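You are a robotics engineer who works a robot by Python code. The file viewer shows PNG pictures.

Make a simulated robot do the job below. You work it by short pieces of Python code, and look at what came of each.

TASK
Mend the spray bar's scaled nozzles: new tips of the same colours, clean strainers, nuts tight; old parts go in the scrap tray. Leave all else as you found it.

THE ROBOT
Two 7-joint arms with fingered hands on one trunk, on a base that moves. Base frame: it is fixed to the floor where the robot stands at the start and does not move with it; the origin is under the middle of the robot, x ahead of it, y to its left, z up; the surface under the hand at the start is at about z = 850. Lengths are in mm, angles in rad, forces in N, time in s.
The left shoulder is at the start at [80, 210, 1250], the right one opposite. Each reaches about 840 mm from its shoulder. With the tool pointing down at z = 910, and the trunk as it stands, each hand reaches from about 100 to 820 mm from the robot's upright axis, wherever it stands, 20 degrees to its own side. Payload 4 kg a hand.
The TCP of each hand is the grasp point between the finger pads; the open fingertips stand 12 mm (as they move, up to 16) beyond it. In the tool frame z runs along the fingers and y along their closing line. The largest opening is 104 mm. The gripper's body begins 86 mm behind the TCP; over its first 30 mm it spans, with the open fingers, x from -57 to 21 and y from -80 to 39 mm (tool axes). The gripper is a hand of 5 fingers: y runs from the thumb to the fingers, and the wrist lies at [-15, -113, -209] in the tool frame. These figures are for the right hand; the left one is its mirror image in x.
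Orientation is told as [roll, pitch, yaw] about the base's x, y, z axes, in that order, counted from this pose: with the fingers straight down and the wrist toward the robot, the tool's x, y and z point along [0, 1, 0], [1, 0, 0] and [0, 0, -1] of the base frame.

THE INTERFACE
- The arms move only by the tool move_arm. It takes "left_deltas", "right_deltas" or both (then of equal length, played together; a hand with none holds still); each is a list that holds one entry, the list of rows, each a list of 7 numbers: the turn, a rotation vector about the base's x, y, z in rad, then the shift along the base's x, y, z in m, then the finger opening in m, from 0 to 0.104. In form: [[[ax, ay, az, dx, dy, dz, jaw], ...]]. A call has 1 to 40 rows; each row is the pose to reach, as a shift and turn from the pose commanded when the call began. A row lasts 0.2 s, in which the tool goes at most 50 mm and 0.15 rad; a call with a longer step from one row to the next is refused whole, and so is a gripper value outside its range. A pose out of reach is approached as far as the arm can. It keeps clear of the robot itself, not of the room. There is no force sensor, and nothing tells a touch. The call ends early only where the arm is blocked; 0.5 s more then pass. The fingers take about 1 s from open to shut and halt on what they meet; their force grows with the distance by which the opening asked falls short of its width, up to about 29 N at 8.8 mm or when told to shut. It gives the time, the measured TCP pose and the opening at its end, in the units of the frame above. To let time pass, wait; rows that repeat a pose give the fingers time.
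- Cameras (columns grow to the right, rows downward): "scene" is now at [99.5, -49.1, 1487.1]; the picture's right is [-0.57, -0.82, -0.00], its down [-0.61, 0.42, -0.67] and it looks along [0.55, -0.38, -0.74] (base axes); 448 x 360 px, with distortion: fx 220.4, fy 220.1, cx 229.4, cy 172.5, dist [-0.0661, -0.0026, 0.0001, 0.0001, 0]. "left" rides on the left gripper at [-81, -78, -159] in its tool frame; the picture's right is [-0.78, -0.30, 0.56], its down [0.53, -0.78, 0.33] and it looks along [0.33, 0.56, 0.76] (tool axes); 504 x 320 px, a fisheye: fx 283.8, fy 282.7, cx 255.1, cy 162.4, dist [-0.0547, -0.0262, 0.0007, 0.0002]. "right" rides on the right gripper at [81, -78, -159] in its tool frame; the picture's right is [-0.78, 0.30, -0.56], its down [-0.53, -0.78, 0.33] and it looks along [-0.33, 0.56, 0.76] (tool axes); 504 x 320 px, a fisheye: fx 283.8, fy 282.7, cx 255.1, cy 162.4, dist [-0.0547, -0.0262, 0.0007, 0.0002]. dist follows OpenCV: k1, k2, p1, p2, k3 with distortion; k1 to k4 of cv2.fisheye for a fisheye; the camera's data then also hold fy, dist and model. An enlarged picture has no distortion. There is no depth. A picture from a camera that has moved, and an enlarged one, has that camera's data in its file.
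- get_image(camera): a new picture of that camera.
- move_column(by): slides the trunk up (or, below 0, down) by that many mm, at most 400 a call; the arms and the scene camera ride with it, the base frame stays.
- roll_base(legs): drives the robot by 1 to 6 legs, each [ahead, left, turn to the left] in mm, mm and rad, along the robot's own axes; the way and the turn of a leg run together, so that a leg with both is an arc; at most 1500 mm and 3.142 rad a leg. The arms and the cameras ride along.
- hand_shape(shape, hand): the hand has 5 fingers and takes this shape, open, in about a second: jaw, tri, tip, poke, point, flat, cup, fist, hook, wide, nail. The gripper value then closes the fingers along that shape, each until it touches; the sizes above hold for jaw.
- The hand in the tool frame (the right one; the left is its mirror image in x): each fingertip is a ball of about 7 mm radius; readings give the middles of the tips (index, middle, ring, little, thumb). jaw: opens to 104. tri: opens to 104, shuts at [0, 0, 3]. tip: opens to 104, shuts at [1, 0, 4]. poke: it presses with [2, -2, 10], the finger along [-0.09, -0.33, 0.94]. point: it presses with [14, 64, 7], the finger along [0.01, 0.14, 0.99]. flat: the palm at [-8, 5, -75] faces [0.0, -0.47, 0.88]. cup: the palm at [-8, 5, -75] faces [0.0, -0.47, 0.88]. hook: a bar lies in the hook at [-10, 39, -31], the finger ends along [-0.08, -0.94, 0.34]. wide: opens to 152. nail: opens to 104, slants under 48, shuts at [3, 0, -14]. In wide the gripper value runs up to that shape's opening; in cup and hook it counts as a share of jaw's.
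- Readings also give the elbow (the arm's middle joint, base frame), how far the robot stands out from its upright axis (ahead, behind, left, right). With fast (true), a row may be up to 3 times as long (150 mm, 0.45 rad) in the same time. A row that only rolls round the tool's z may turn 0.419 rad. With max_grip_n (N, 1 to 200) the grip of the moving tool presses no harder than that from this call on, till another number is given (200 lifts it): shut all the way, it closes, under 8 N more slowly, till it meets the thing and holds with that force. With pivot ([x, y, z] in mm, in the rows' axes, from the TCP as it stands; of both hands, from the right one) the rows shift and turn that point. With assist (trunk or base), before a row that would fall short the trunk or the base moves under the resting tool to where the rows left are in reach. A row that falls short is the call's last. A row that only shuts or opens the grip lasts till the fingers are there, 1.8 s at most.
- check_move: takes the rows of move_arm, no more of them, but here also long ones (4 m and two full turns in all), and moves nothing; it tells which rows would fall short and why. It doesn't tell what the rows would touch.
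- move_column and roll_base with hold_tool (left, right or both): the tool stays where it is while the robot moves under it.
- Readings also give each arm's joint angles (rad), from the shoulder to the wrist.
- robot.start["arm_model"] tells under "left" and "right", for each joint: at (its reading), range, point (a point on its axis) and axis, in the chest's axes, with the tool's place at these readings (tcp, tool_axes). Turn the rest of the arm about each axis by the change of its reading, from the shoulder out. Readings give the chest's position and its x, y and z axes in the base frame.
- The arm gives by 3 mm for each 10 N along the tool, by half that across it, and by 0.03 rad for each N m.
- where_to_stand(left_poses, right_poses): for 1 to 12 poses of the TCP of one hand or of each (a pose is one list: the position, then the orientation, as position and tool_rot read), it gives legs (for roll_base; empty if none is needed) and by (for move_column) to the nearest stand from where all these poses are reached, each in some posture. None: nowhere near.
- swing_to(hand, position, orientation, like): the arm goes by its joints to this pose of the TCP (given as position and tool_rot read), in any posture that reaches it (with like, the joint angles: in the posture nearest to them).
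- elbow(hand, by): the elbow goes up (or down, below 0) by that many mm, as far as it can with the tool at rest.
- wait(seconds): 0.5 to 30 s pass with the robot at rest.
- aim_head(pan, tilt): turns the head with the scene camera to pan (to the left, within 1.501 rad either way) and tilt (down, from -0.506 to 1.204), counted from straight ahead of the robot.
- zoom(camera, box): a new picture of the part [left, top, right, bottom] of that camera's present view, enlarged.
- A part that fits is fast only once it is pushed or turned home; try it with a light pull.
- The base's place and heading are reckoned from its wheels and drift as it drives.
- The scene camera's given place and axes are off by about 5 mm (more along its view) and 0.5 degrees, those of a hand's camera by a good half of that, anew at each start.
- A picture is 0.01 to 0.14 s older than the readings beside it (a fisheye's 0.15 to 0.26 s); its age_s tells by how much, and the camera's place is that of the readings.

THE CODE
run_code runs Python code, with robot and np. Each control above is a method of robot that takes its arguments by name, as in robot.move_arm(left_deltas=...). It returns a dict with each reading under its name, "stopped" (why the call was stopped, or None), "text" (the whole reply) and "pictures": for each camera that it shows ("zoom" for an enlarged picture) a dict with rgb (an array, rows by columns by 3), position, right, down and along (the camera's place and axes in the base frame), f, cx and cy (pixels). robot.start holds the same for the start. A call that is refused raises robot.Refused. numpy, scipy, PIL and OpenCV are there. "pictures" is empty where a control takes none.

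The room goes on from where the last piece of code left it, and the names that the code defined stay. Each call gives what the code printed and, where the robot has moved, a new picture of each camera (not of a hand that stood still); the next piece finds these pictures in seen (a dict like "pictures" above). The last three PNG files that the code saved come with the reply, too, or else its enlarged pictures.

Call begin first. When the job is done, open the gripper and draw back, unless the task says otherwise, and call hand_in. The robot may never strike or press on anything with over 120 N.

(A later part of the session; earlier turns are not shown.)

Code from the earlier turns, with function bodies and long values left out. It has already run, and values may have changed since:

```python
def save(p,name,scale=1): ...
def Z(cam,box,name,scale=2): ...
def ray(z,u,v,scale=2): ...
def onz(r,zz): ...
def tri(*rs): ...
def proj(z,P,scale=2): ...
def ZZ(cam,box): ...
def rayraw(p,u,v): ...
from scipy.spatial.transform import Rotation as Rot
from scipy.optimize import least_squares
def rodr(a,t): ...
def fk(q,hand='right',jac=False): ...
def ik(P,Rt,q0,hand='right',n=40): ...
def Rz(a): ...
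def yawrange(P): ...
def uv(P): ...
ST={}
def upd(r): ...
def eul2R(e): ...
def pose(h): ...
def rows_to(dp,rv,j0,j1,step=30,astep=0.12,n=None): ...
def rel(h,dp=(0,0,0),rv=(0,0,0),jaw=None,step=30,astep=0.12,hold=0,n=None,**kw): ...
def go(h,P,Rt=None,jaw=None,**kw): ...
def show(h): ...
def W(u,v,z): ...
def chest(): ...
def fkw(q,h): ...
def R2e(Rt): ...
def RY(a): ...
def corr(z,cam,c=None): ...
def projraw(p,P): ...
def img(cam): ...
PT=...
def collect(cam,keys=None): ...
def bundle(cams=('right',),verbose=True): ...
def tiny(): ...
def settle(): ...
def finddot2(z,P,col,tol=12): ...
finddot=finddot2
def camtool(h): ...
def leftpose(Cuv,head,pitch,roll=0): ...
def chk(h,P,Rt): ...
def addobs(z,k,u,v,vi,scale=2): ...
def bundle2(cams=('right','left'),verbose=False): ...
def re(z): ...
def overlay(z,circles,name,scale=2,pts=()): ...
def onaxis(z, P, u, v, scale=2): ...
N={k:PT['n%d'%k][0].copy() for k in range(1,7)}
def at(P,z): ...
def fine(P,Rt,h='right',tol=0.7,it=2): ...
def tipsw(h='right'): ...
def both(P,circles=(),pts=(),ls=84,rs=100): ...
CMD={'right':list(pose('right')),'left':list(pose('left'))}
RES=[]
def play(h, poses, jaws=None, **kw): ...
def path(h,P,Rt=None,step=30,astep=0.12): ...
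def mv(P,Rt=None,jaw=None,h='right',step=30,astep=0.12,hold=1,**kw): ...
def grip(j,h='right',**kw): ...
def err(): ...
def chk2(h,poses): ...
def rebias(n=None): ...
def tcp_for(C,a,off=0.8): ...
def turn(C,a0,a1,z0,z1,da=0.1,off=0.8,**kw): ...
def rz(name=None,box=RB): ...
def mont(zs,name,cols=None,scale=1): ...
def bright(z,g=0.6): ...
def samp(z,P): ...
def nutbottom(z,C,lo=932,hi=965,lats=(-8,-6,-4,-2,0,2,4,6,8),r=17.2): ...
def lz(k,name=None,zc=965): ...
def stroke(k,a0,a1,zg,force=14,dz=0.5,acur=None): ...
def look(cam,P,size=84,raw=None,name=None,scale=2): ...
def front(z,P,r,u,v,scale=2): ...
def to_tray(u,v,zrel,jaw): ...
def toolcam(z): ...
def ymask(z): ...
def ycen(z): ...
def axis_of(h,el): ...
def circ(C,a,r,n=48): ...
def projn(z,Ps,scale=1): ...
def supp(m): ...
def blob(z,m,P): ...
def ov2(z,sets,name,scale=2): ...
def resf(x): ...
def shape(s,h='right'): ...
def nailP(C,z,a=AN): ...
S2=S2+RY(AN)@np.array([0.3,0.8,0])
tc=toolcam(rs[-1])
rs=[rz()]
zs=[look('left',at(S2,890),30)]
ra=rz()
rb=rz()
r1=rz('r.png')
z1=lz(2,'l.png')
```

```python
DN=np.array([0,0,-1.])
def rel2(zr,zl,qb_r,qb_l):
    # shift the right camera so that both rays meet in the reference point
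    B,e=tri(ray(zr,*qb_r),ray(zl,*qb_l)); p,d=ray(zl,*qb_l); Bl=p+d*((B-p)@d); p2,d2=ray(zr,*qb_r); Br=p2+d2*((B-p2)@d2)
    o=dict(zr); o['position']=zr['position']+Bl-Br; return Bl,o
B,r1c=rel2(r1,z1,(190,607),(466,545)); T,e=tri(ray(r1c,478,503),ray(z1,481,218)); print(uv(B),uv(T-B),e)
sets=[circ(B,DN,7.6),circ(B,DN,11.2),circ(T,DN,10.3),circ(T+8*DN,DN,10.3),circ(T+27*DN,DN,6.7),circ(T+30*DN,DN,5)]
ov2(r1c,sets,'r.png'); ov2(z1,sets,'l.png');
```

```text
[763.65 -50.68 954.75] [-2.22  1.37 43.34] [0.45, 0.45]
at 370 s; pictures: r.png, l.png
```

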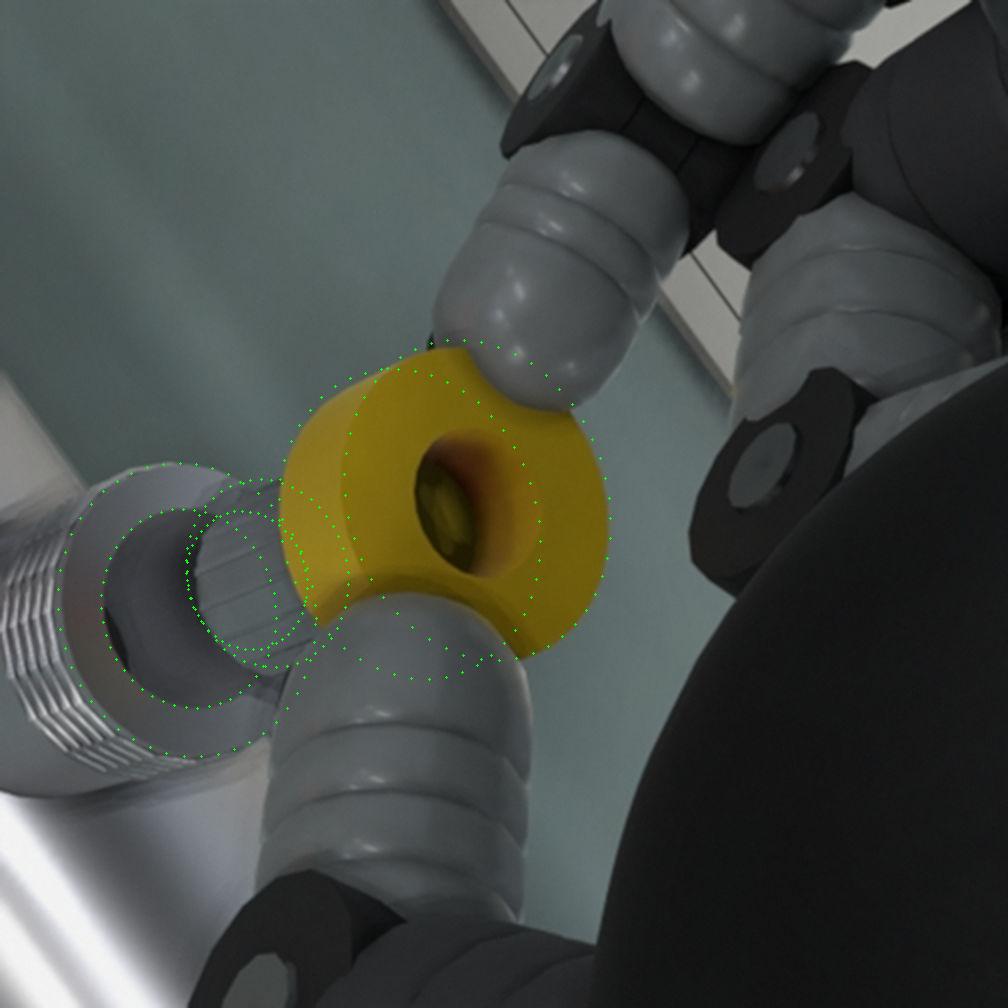

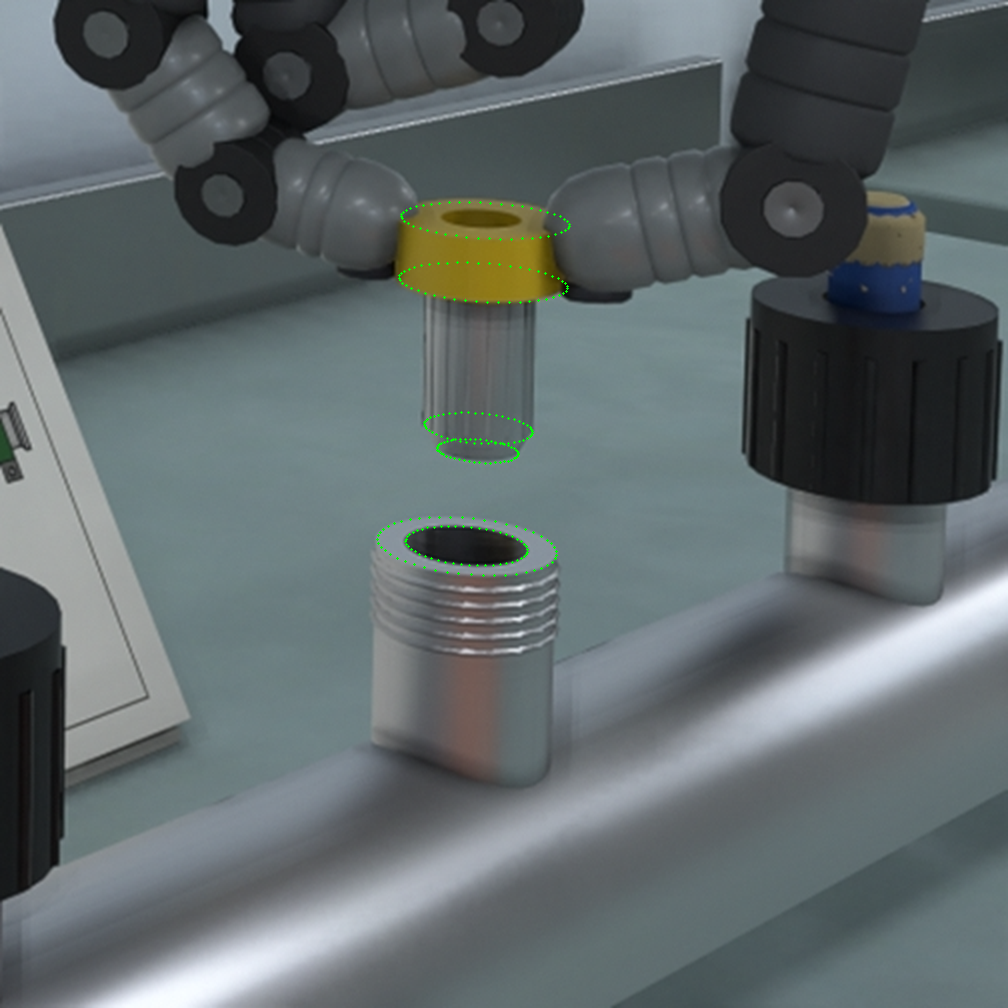

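```python
settle(); show('right'); r1=rz('r.png'); z1=lz(2,'l.png'); print(r1['age_s'],z1['age_s'])
```

```text
right uv [764.33 -54.55 976.  ] rot [-0.001, -0.001, 0.023] open 14.8 q [-0.045, 0.656, -0.522, 1.367, 0.23, -1.295, 0.155] elbow [299.1, -428.2, 1060.9]
0.193 0.223
at 370 s; pictures: scene, r.png, l.png
```

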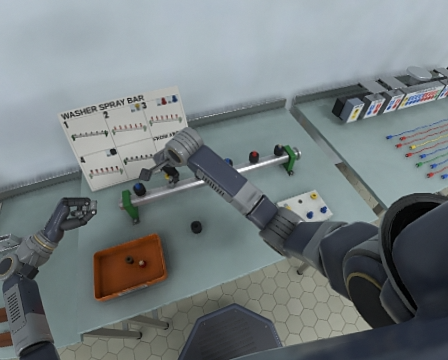

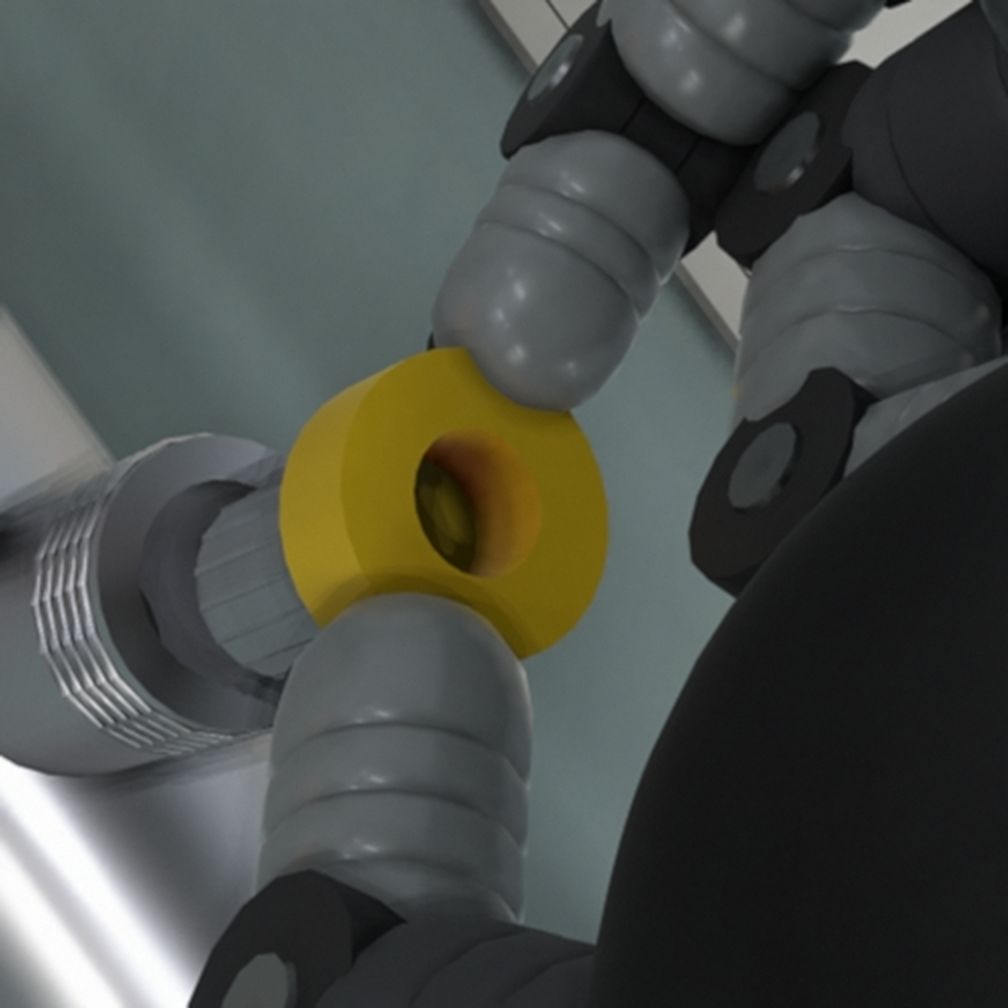

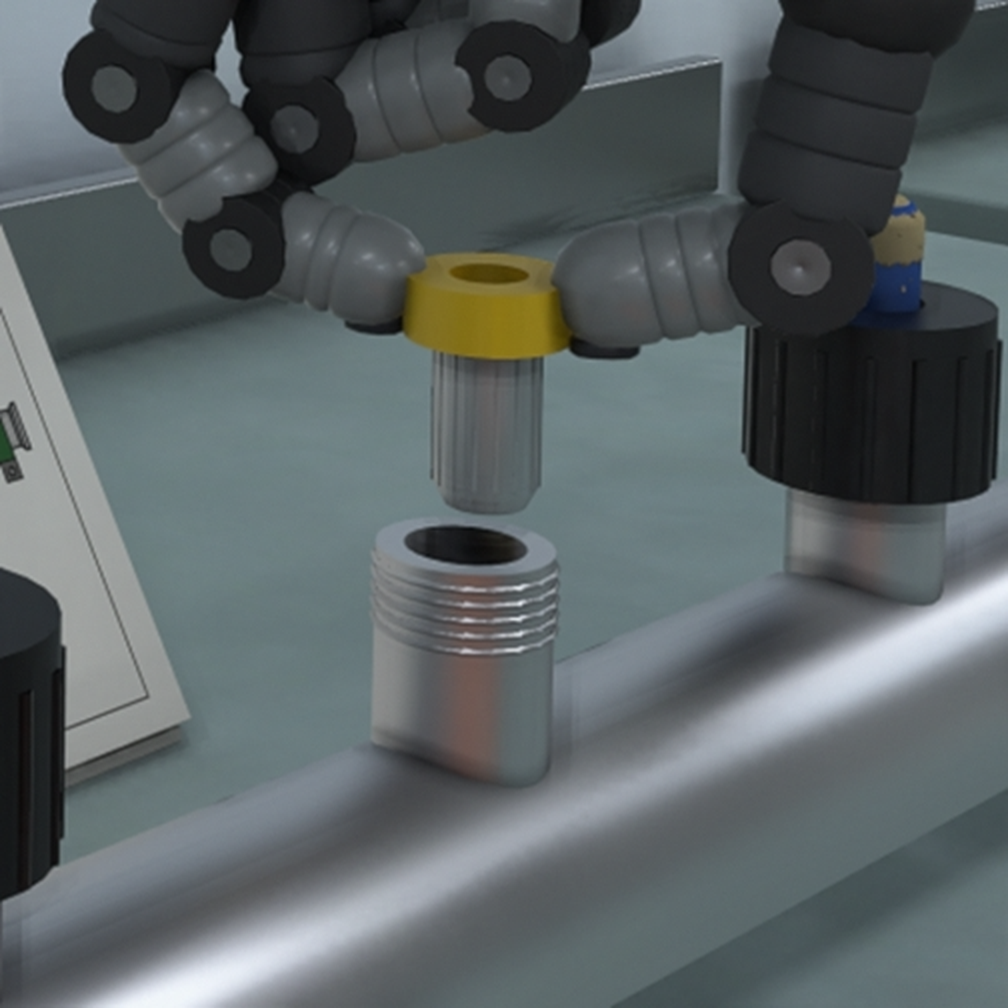

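```python
B,r1c=rel2(r1,z1,(229,583),(466,545)); T,e=tri(ray(r1c,478,503),ray(z1,489,273)); print(uv(B),uv(T-B),e)
d=T-B; d[2]=0
mv(CMD['right'][0]-d*0.95+[0,0,-3]); settle(); r1=rz('r.png'); z1=lz(2,'l.png'); print(err(),uv(CMD['right'][0]-N[2]))
```

```text
[765.1  -52.77 953.9 ] [-2.15  0.1  36.56] [0.14, 0.14]
('err uv', [-1.5, -0.9, -0.3], [-1.0, 0.0, -2.0]) [  2.96  -2.09 -12.77]
at 371 s; pictures: scene, r.png, l.png
```

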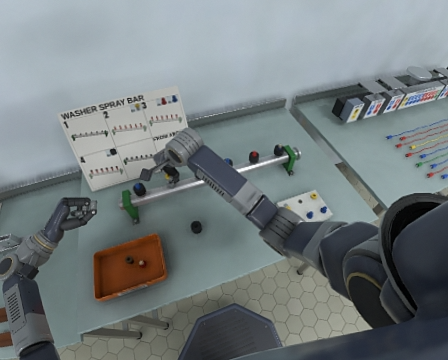

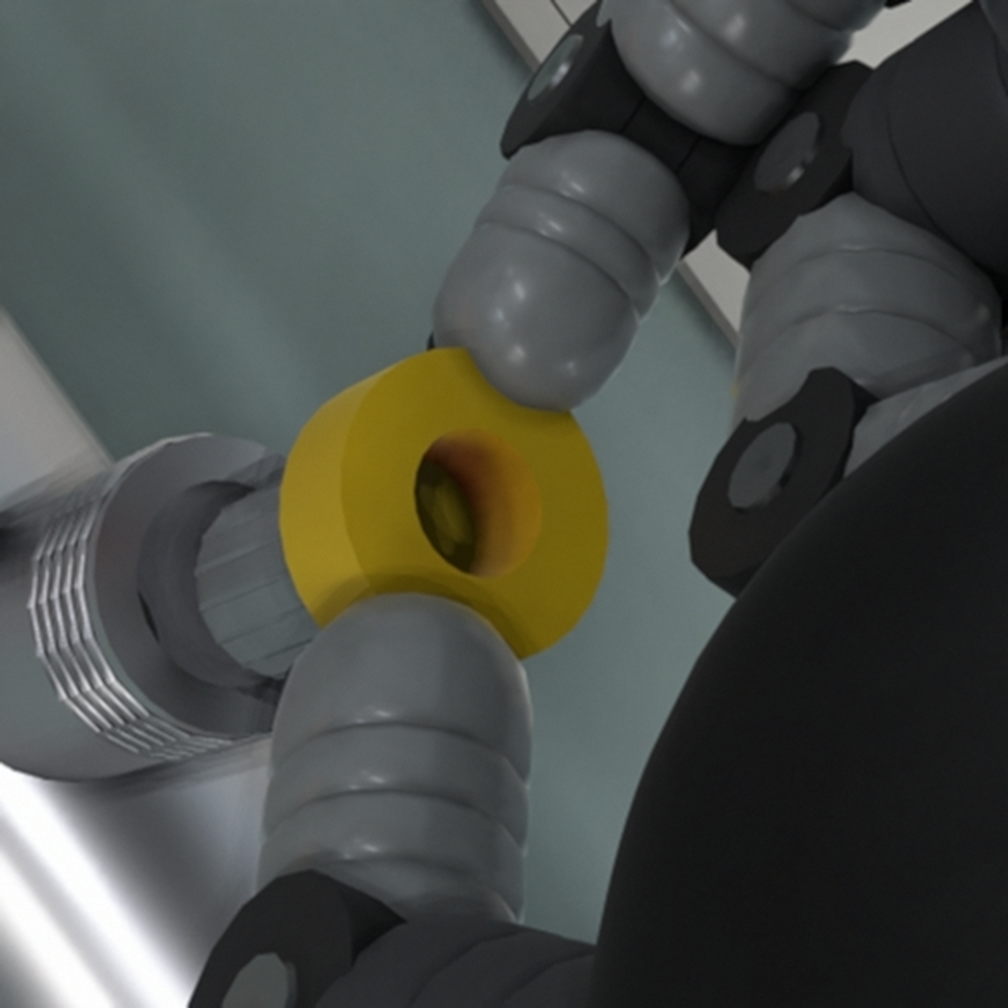

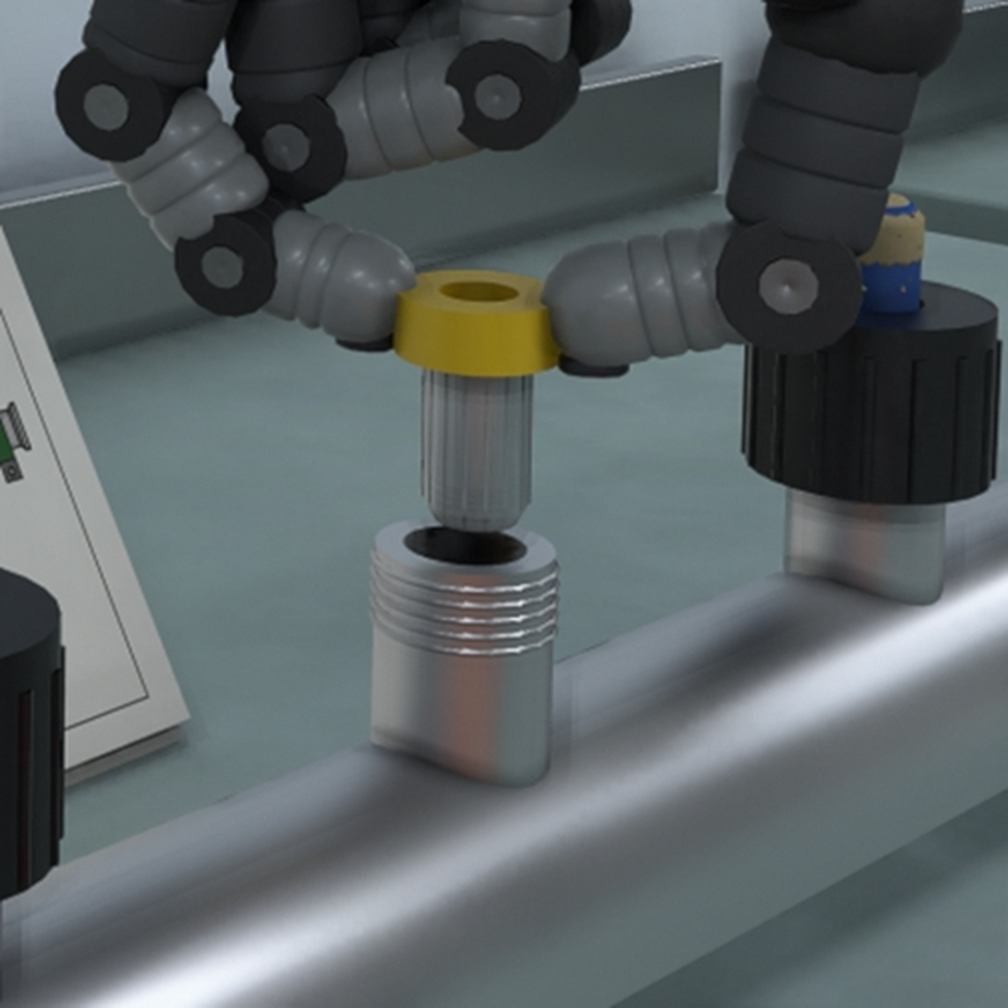

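```python
def mvs(P,Rt=None,**kw):
    mv(P,Rt,**kw); settle(); p,Rm=pose('right'); RES.append(np.r_[p-CMD['right'][0],Rot.from_matrix(Rm@CMD['right'][1].T).as_rotvec()*1000])
def cp(): return CMD['right'][0].copy()
mv(cp()+W(0.7,0.4,0)); zs=[];rs=[]
for dz in (-9,-15.5):
    mvs(cp()+[0,0,dz],step=3); zs.append(lz(2)); rs.append(rz()); print(err(),ycen(rs[-1]))
mont([bright(z) for z in rs+zs],'a.png',cols=2)
```

```text
('err uv', [-0.1, -0.4, 0.3], [-0.0, -1.0, -2.0]) (np.float64(222.8), np.float64(250.7), 17403, np.int64(141), np.int64(303))
('err uv', [-0.3, -0.3, 1.2], [-0.0, -1.0, -2.0]) (np.float64(216.9), np.float64(252.2), 18580, np.int64(130), np.int64(302))
at 376 s; pictures: scene, right, a.png
```

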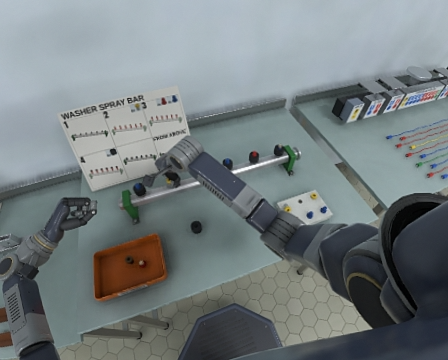

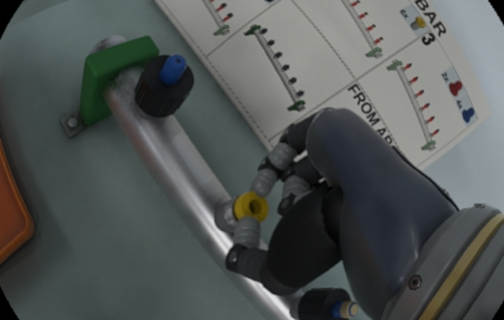

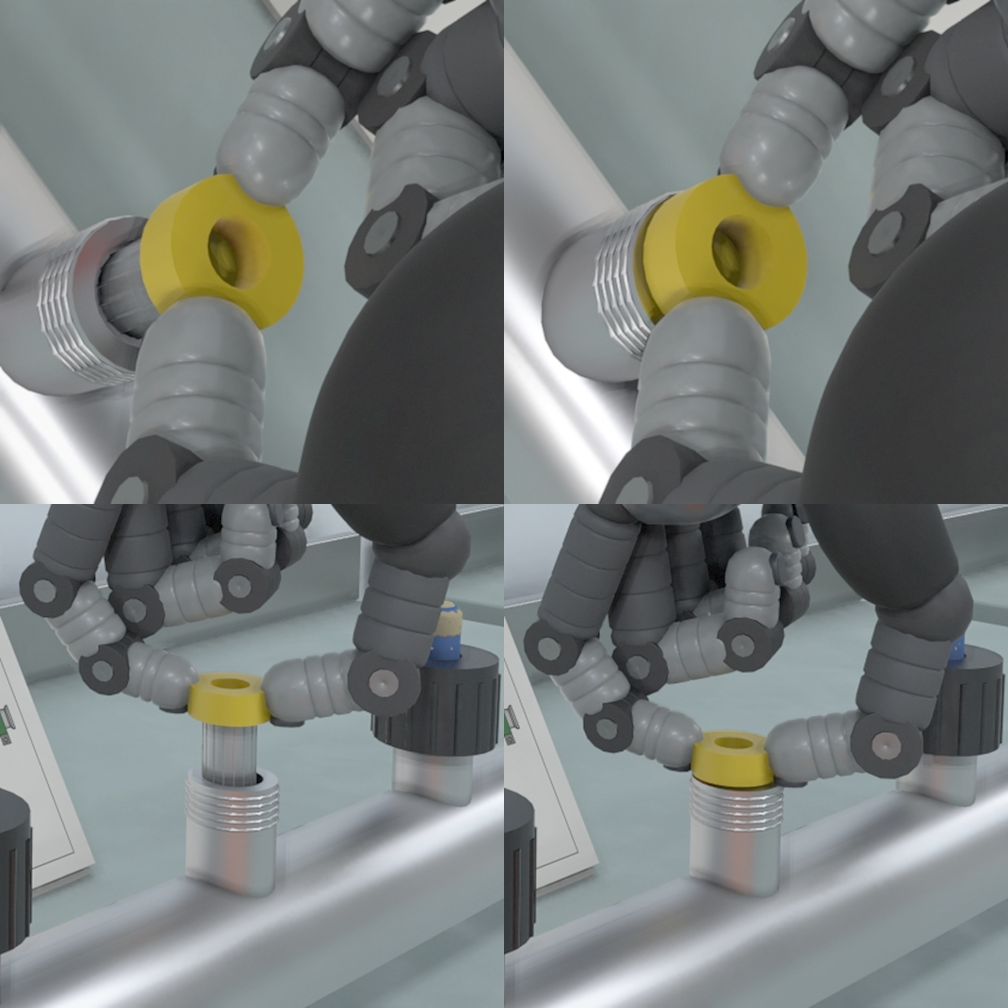

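```python
mv(cp()+[0,0,-0.7]); grip(32); settle(); mvs(cp()+[0,0,25],step=8); z0=lz(2,'a.png')
mv(at(cp(),1030)); mv(W(640,-200,1040),step=40); shape('tri'); grip(26)
TR=PT['tr'][0].copy()
chk2('right',path('right',at(TR,1000),RY(1.2),step=50)+[(at(TR,895),RY(1.2))])
mv(at(TR,1000),RY(1.2),step=40); mvs(at(TR,925),step=25); print(err(),ST['right_joint angles'],ST['right_elbow'])
zr=look('right',TR,120); overlay(zr,[(TR,1.5),(TR-[0,0,20],10.3)],'b.png')
```

```text
every row is in reach
right fingertips at the last pose, as now bent (base frame): [[326.0, -552.0, 891.0], [340.0, -564.0, 891.0], [332.0, -594.0, 950.0], [340.0, -603.0, 956.0], [305.0, -587.0, 892.0]]
('err uv', [0.3, -2.3, 0.7], [0.0, 0.0, 1.0]) [1.681, 0.412, -1.093, 1.688, 1.059, -1.89, -1.503] [72.5, -444.0, 1031.2]
at 390 s; pictures: scene, right, a.png, b.png
```

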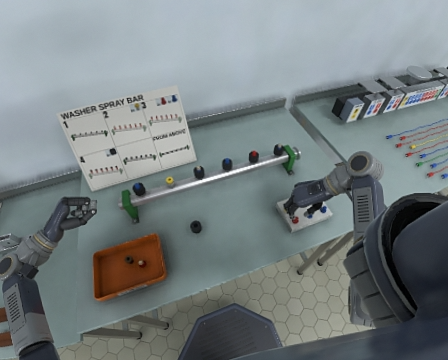

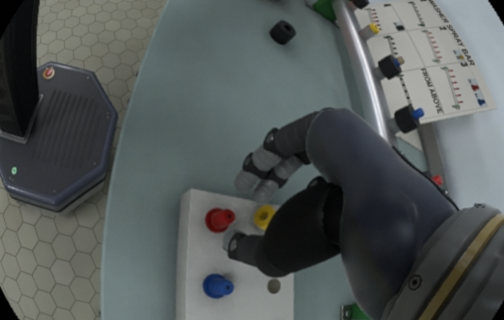

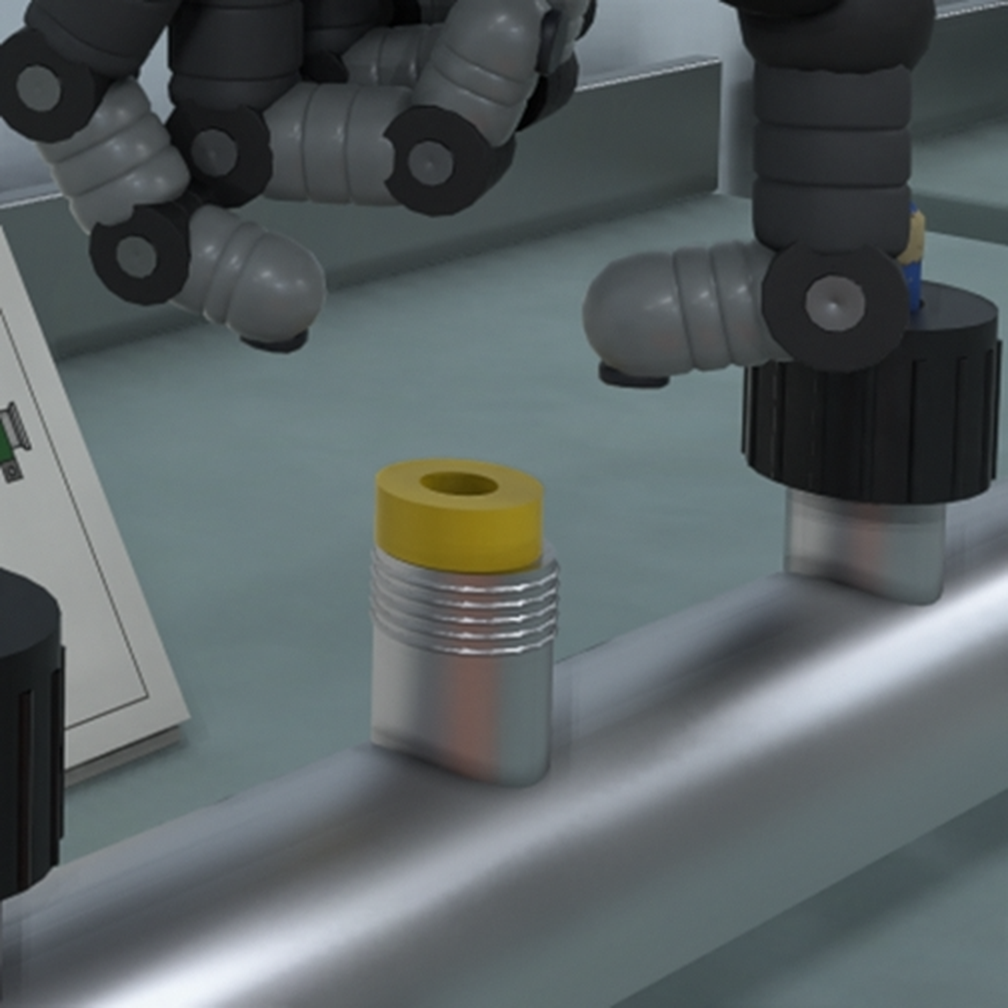

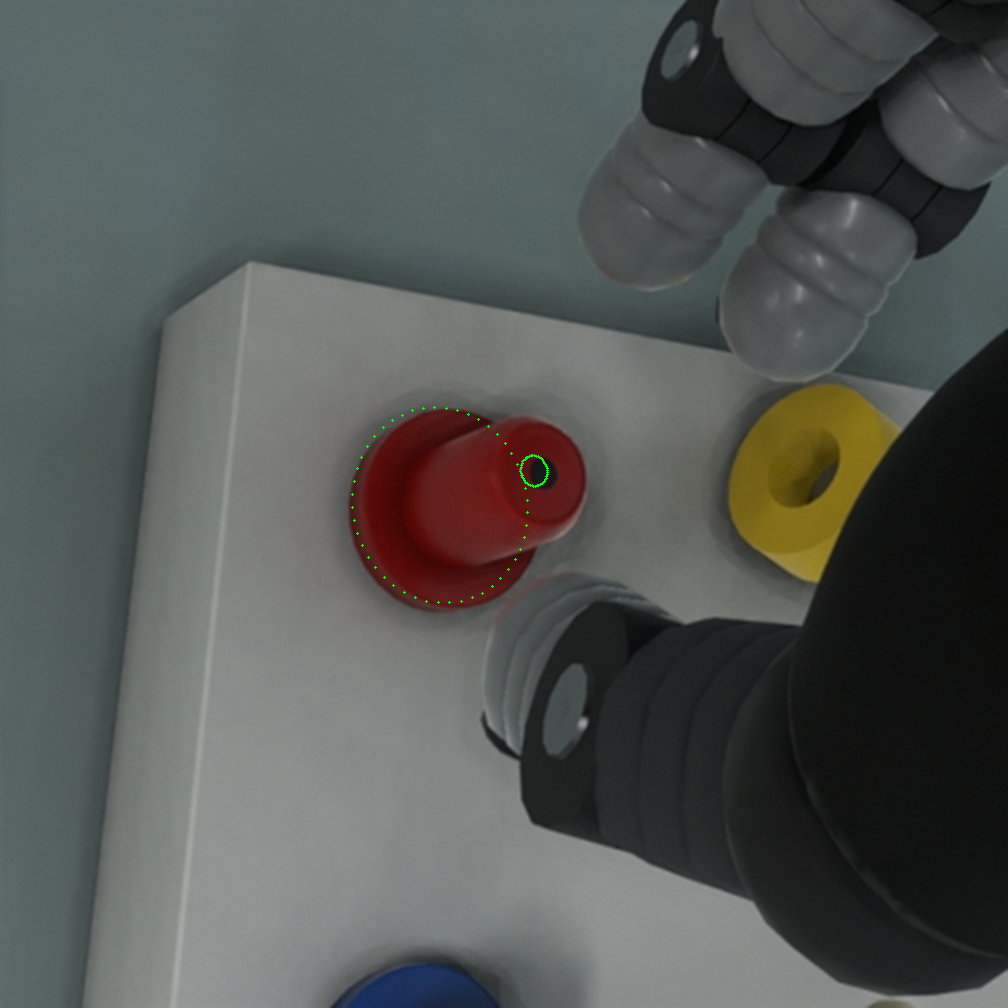

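```python
TRc=TR+W(0,1.0,0)
mvs(at(TRc,896),step=8); print(err(),ST['right_fingertips']); r0=rz('a.png'); z0=look('left',at(TR,890),42,name='b.png')
tc=toolcam(r0); d=finddot(r0,TR,'r'); print(d); print('new',onz(ray(tc,*d[0],1),-4),'old held',onz(ray(tc,222,268,1),-4))
```

```text
('err uv', [-0.2, -1.1, 0.5], [0.0, 0.0, -2.0]) [[8.5, 19.9, 3.9], [-8.9, 19.7, 4.1], [-24.8, -6.6, -54.5], [-35.8, -7.7, -60.6], [0.5, -21.3, 2.9]]
(array([213.05, 270.58]), np.float64(6.612538094526699))
new [ 1.02  1.26 -4.  ] old held [-0.17  2.32 -4.  ]
at 392 s; pictures: scene, right, a.png, b.png
```

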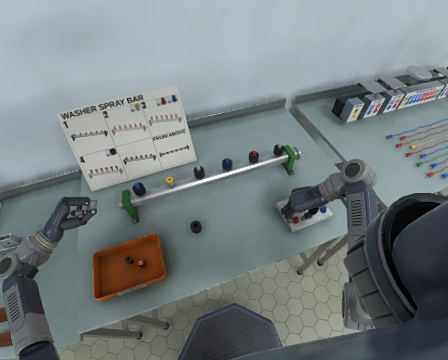

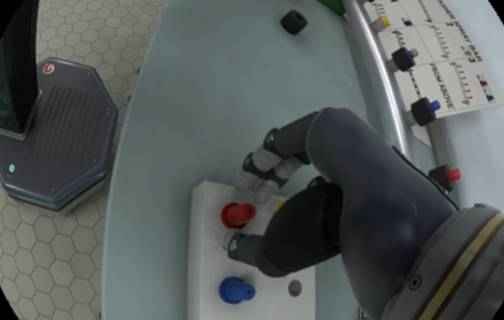

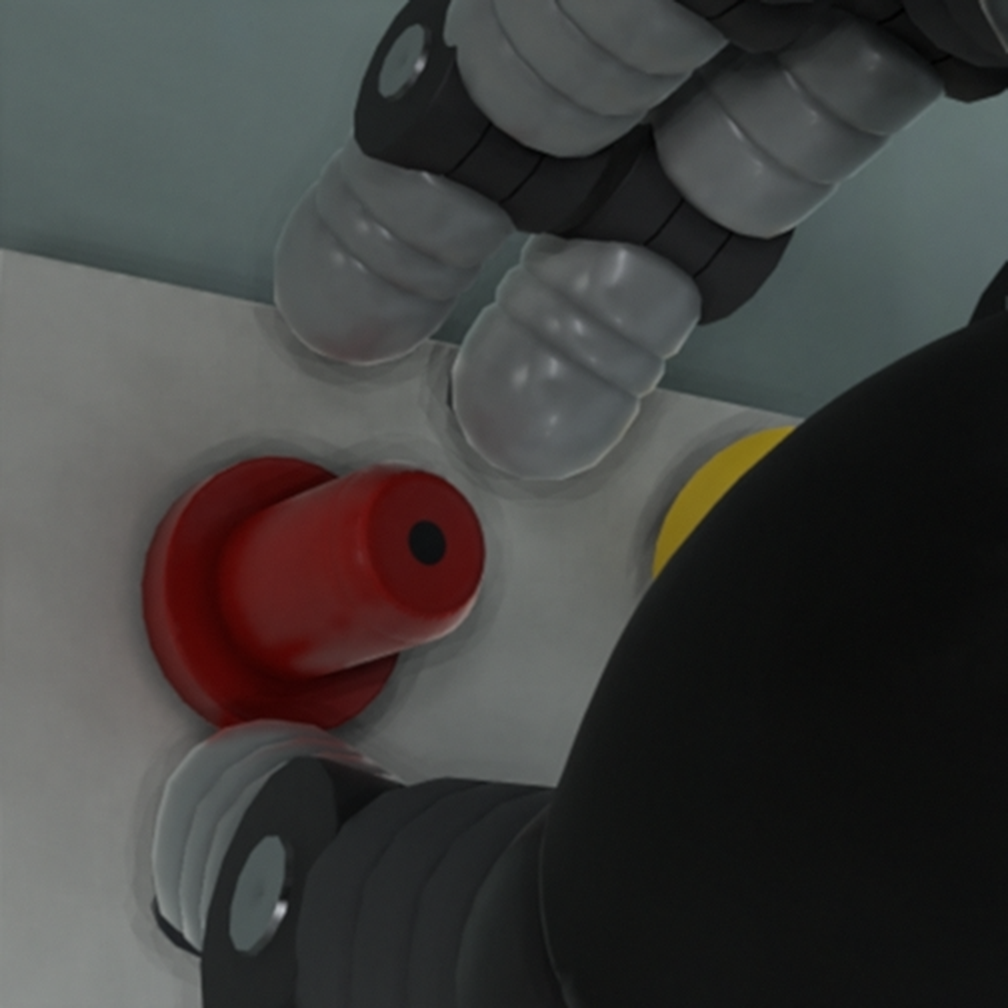

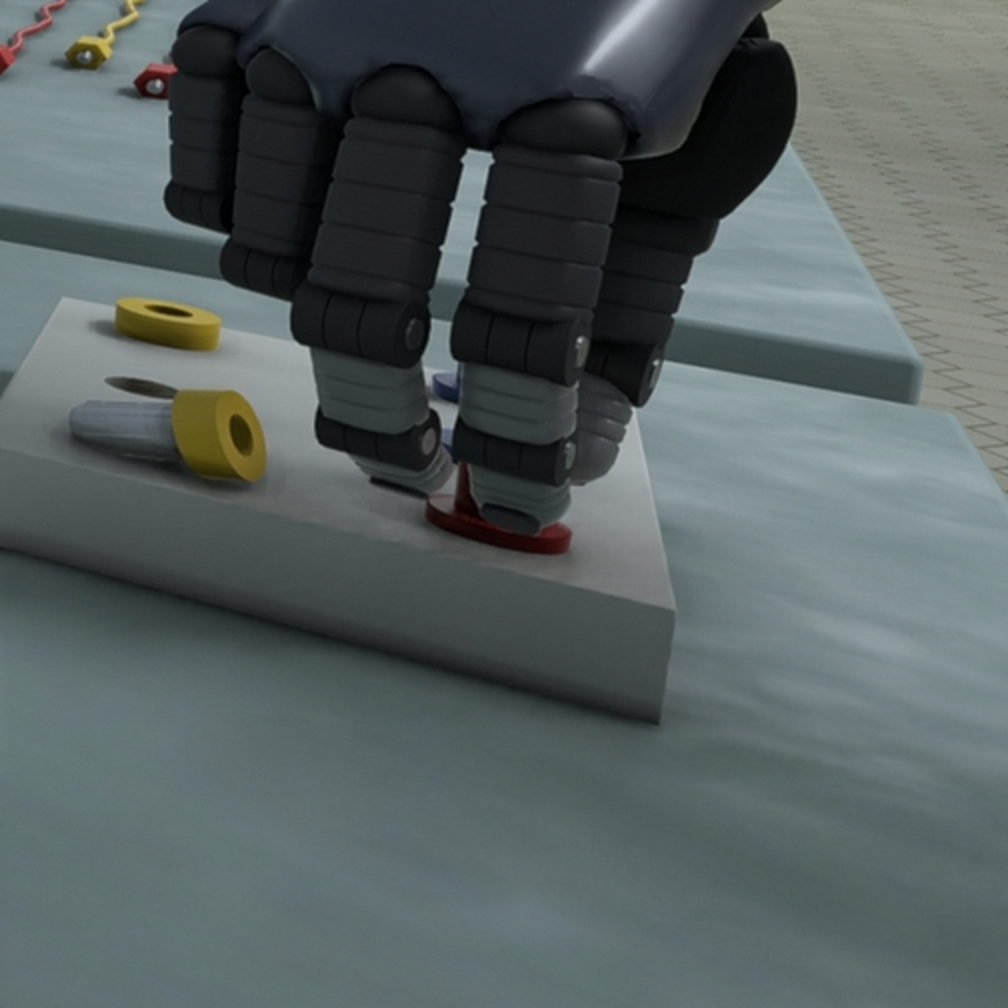

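```python
mv(cp()+RY(1.2)@np.array([0.9,-0.9,0])+[0,0,-1.5]); grip(0,max_grip_n=4); settle(); print(ST['right_opening'],ST['right_fingertips']); ra=rz()
mvs(cp()+[0,0,12],step=4); rb=rz(); print(ST['right_opening'],finddot(rb,cp()+[0,0,5],'r'))
assert ST['right_opening']>2
mv(at(cp(),1020),step=25); mv(at(N[2]-W(80,0,0),1020),RY(0.4),step=35); mv(at(N[2],1010),step=20); mvs(at(N[2],992),step=8); print(ST['right_opening'],err())
r1=rz('r.png'); z1=lz(2,'l.png'); mont([bright(z) for z in (ra,rb,r1)],'a.png')
```

```text
6.9 [[8.9, 7.1, 4.0], [-8.3, 9.8, 3.7], [-25.0, -7.3, -58.7], [-35.7, -6.9, -65.5], [-0.6, -13.3, 3.2]]
6.9 (array([227.14, 280.71]), np.float64(6.801275690148879))
6.6 ('err uv', [0.7, -0.4, 0.7], [3.0, 1.0, -1.0])
at 404 s; pictures: scene, right, r.png, l.png, a.png
```

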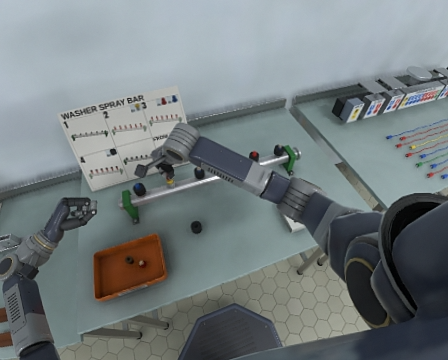

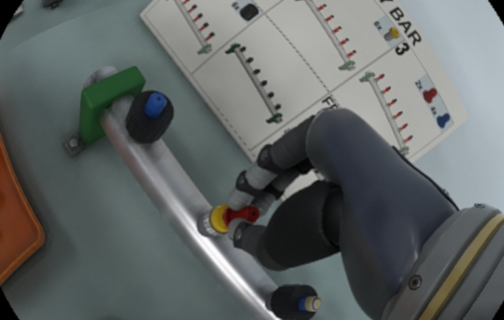

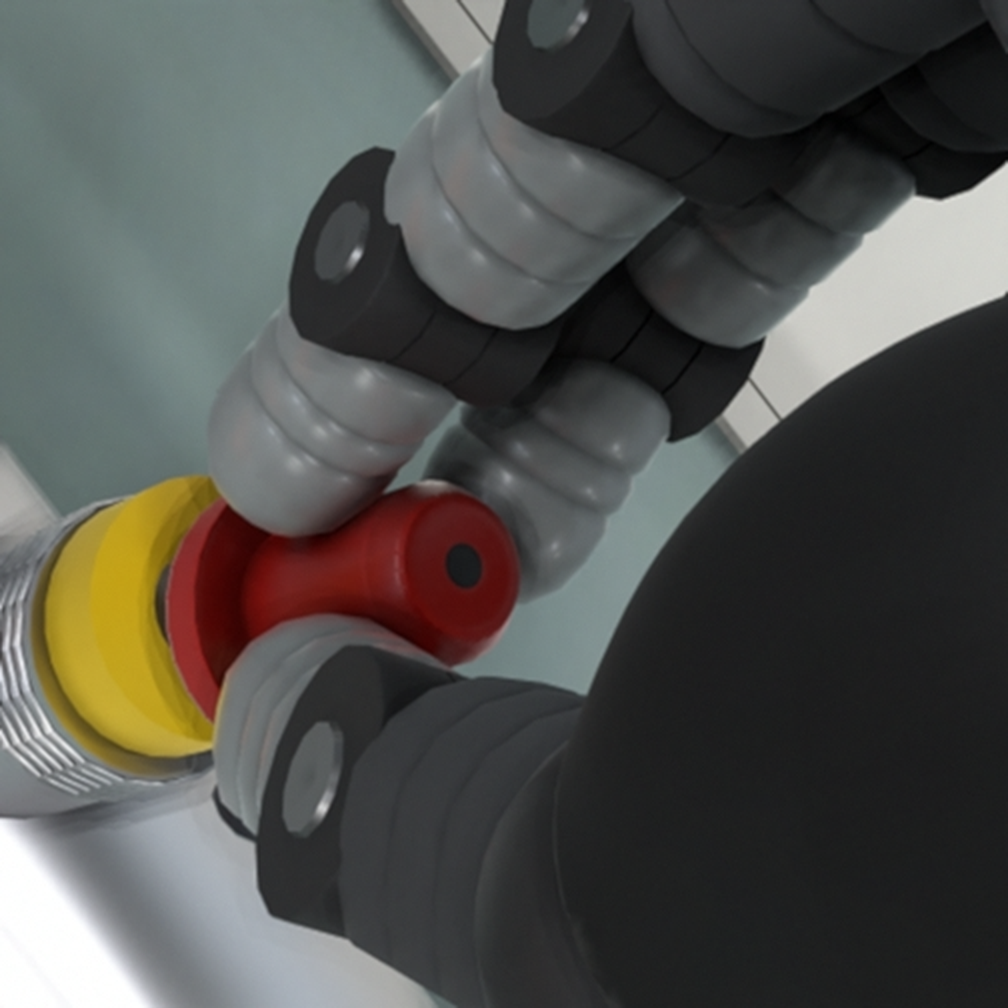

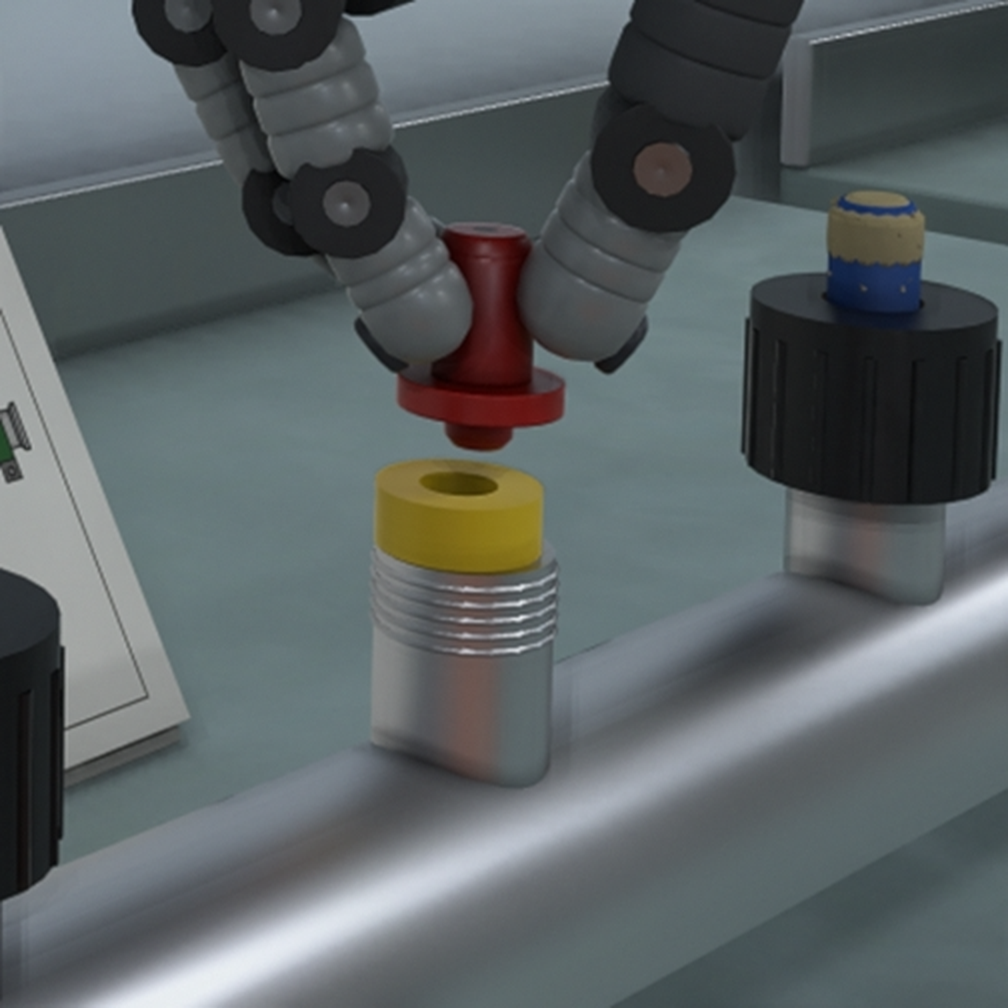

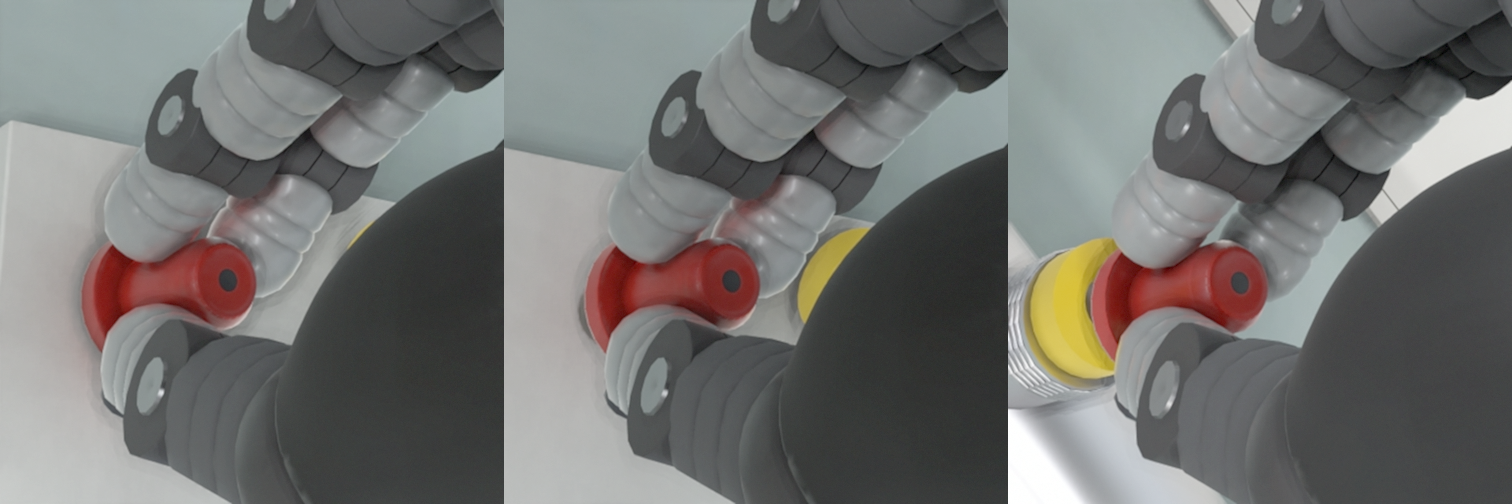

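```python
def cdist(z,C,a,r,q,scale=2):
    if r==0: return list(proj(z,C,scale)-np.array(q))
    ps=projn(z,circ(C,a,r,360),scale); d=np.linalg.norm(ps-np.array(q),axis=1); i=d.argmin()
    t=ps[(i+1)%360]-ps[i-1]; t/=np.linalg.norm(t); v=np.array(q)-ps[i]
    return [v[0]*t[1]-v[1]*t[0]]
def fitpart(obs,C0,upright=False,prior=0.02):
    # obs: (picture, depth along axis, radius, pixel)
    def ax(x): 
        a=np.array([x[3],x[4],-100.]) if not upright else DN; return a/np.linalg.norm(a)
    def f(x):
        a=ax(x); e=[]
        for z,s,r,q in obs: e+=cdist(z,x[:3]+a*s,a,r,q)
        return np.r_[e,x[3:]*prior,(x[:3]-C0)*0.01]
    s=least_squares(f,np.r_[C0,0,0],diff_step=None,x_scale=1.0); return s.x[:3],ax(s.x),np.abs(s.fun[:-5]).max()
Bs,_,e1=fitpart([(z1,0,0,(459,483)),(r1,0,10.3,(93,600)),(r1,0,4.8,(156,600)),(r1,8,10.3,(46,615)),(r1,8,10.3,(140,755)),(r1,0,10.3,(200,476))],at(N[2],962),True)
T,a,e2=fitpart([(z1,0,0,(487,229)),(r1,0,0,(462,565)),(r1,24,10.3,(167,610)),(r1,24,10.3,(178,555)),(r1,24,10.3,(190,682)),(r1,20,10.3,(196,600)),(z1,24,10.3,(398,404)),(z1,24,10.3,(565,411)),(z1,24,10.3,(481,426)),(z1,20,10.3,(481,394))],at(N[2],997))
print(uv(Bs),e1,uv(T-Bs),uv(a)*57.3,e2,'spigot',uv(T+28*a-Bs))
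sets=[circ(Bs,DN,4.8),circ(Bs,DN,10.3),circ(T,a,5),circ(T+20*a,a,10.3),circ(T+24*a,a,10.3),circ(T+28*a,a,3.3)]
mont([ov2(r1,sets,None,2)[300:900,:600],ov2(z1,sets,None,2)[100:700,200:800]],'a.png')
```

```text
[766.76 -51.37 962.67] 8.215061920995595 [-0.66 -3.22 33.66] [ -0.66  -0.26 -57.3 ] 9.46260467805314 spigot [-0.98 -3.34  5.67]
at 404 s; pictures: a.png
```

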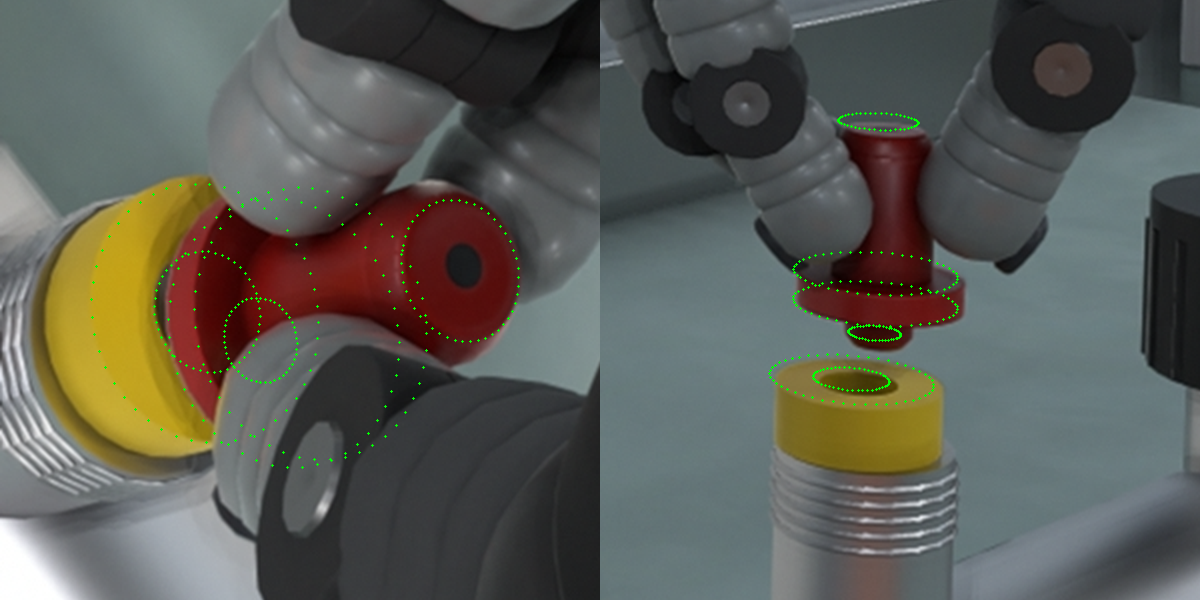

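```python
def fit2(zr,zl,obsB,obsT,B0,T0,name='a.png',setsB=(),setsT=(),crop=None):
    def ax(x): a=np.array([x[6],x[7],-100.]); return a/np.linalg.norm(a)
    def cams(x): o=dict(zr); o['position']=zr['position']+x[8:11]; return {'r':o,'l':zl}
    def f(x):
        a=ax(x); c=cams(x); e=[]
        for k,s,r,q in obsB: e+=cdist(c[k],x[:3]+DN*s,DN,r,q)
        for k,s,r,q in obsT: e+=cdist(c[k],x[3:6]+a*s,a,r,q)
        return np.r_[e,x[6:8]*0.05,x[8:11]*1.0,(x[:3]-B0)*0.3,(x[3:6]-T0)*0.01]
    s=least_squares(f,np.r_[B0,T0,0,0,0,0,0]); x=s.x; a=ax(x); c=cams(x)
    print('B',uv(x[:3]),'T-B',uv(x[3:6]-x[:3]),'tilt deg',uv(a)[:2]*57.3,'camoff',x[8:11],'res',s.fun[:-11].round(0))
    sets=[circ(x[:3]+DN*s_,DN,r) for s_,r in setsB]+[circ(x[3:6]+a*s_,a,r) for s_,r in setsT]
    if name: mont([ov2(c['r'],sets,None,2)[250:950,:700],ov2(zl,sets,None,2)[100:800,150:850]],name)
    return x[:3],x[3:6],a
SB=[(0,4.8),(0,10.3)]; STP=[(0,5),(20,10.3),(24,10.3),(28,3.3)]
Bs,T,a=fit2(r1,z1,[('l',0,0,(459,483)),('r',0,10.3,(93,600)),('r',0,4.8,(156,600)),('r',8,10.3,(46,615)),('r',8,10.3,(140,755)),('r',0,10.3,(200,476))],
 [('l',0,0,(487,229)),('r',0,0,(462,565)),('r',24,10.3,(167,610)),('r',24,10.3,(178,555)),('r',24,10.3,(190,682)),('r',20,10.3,(196,600)),('l',24,10.3,(398,404)),('l',24,10.3,(565,411)),('l',24,10.3,(481,426)),('l',20,10.3,(481,394))],at(N[2],962),at(N[2],997),setsB=SB,setsT=STP)
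print('spigot',uv(T+28*a-Bs))
```

```text
B [765.72 -52.1  962.19] T-B [-0.83 -2.99 33.91] tilt deg [0.55 0.74] camoff [-0.82 -0.97 -2.24] res [ 2. -0. -1. -1.  1.  4.  3.  1. -5.  2. -1.  2.  1. -4. -1.  1.  3. -2. -3.]
spigot [-0.56 -2.63  5.92]
at 404 s; pictures: a.png
```

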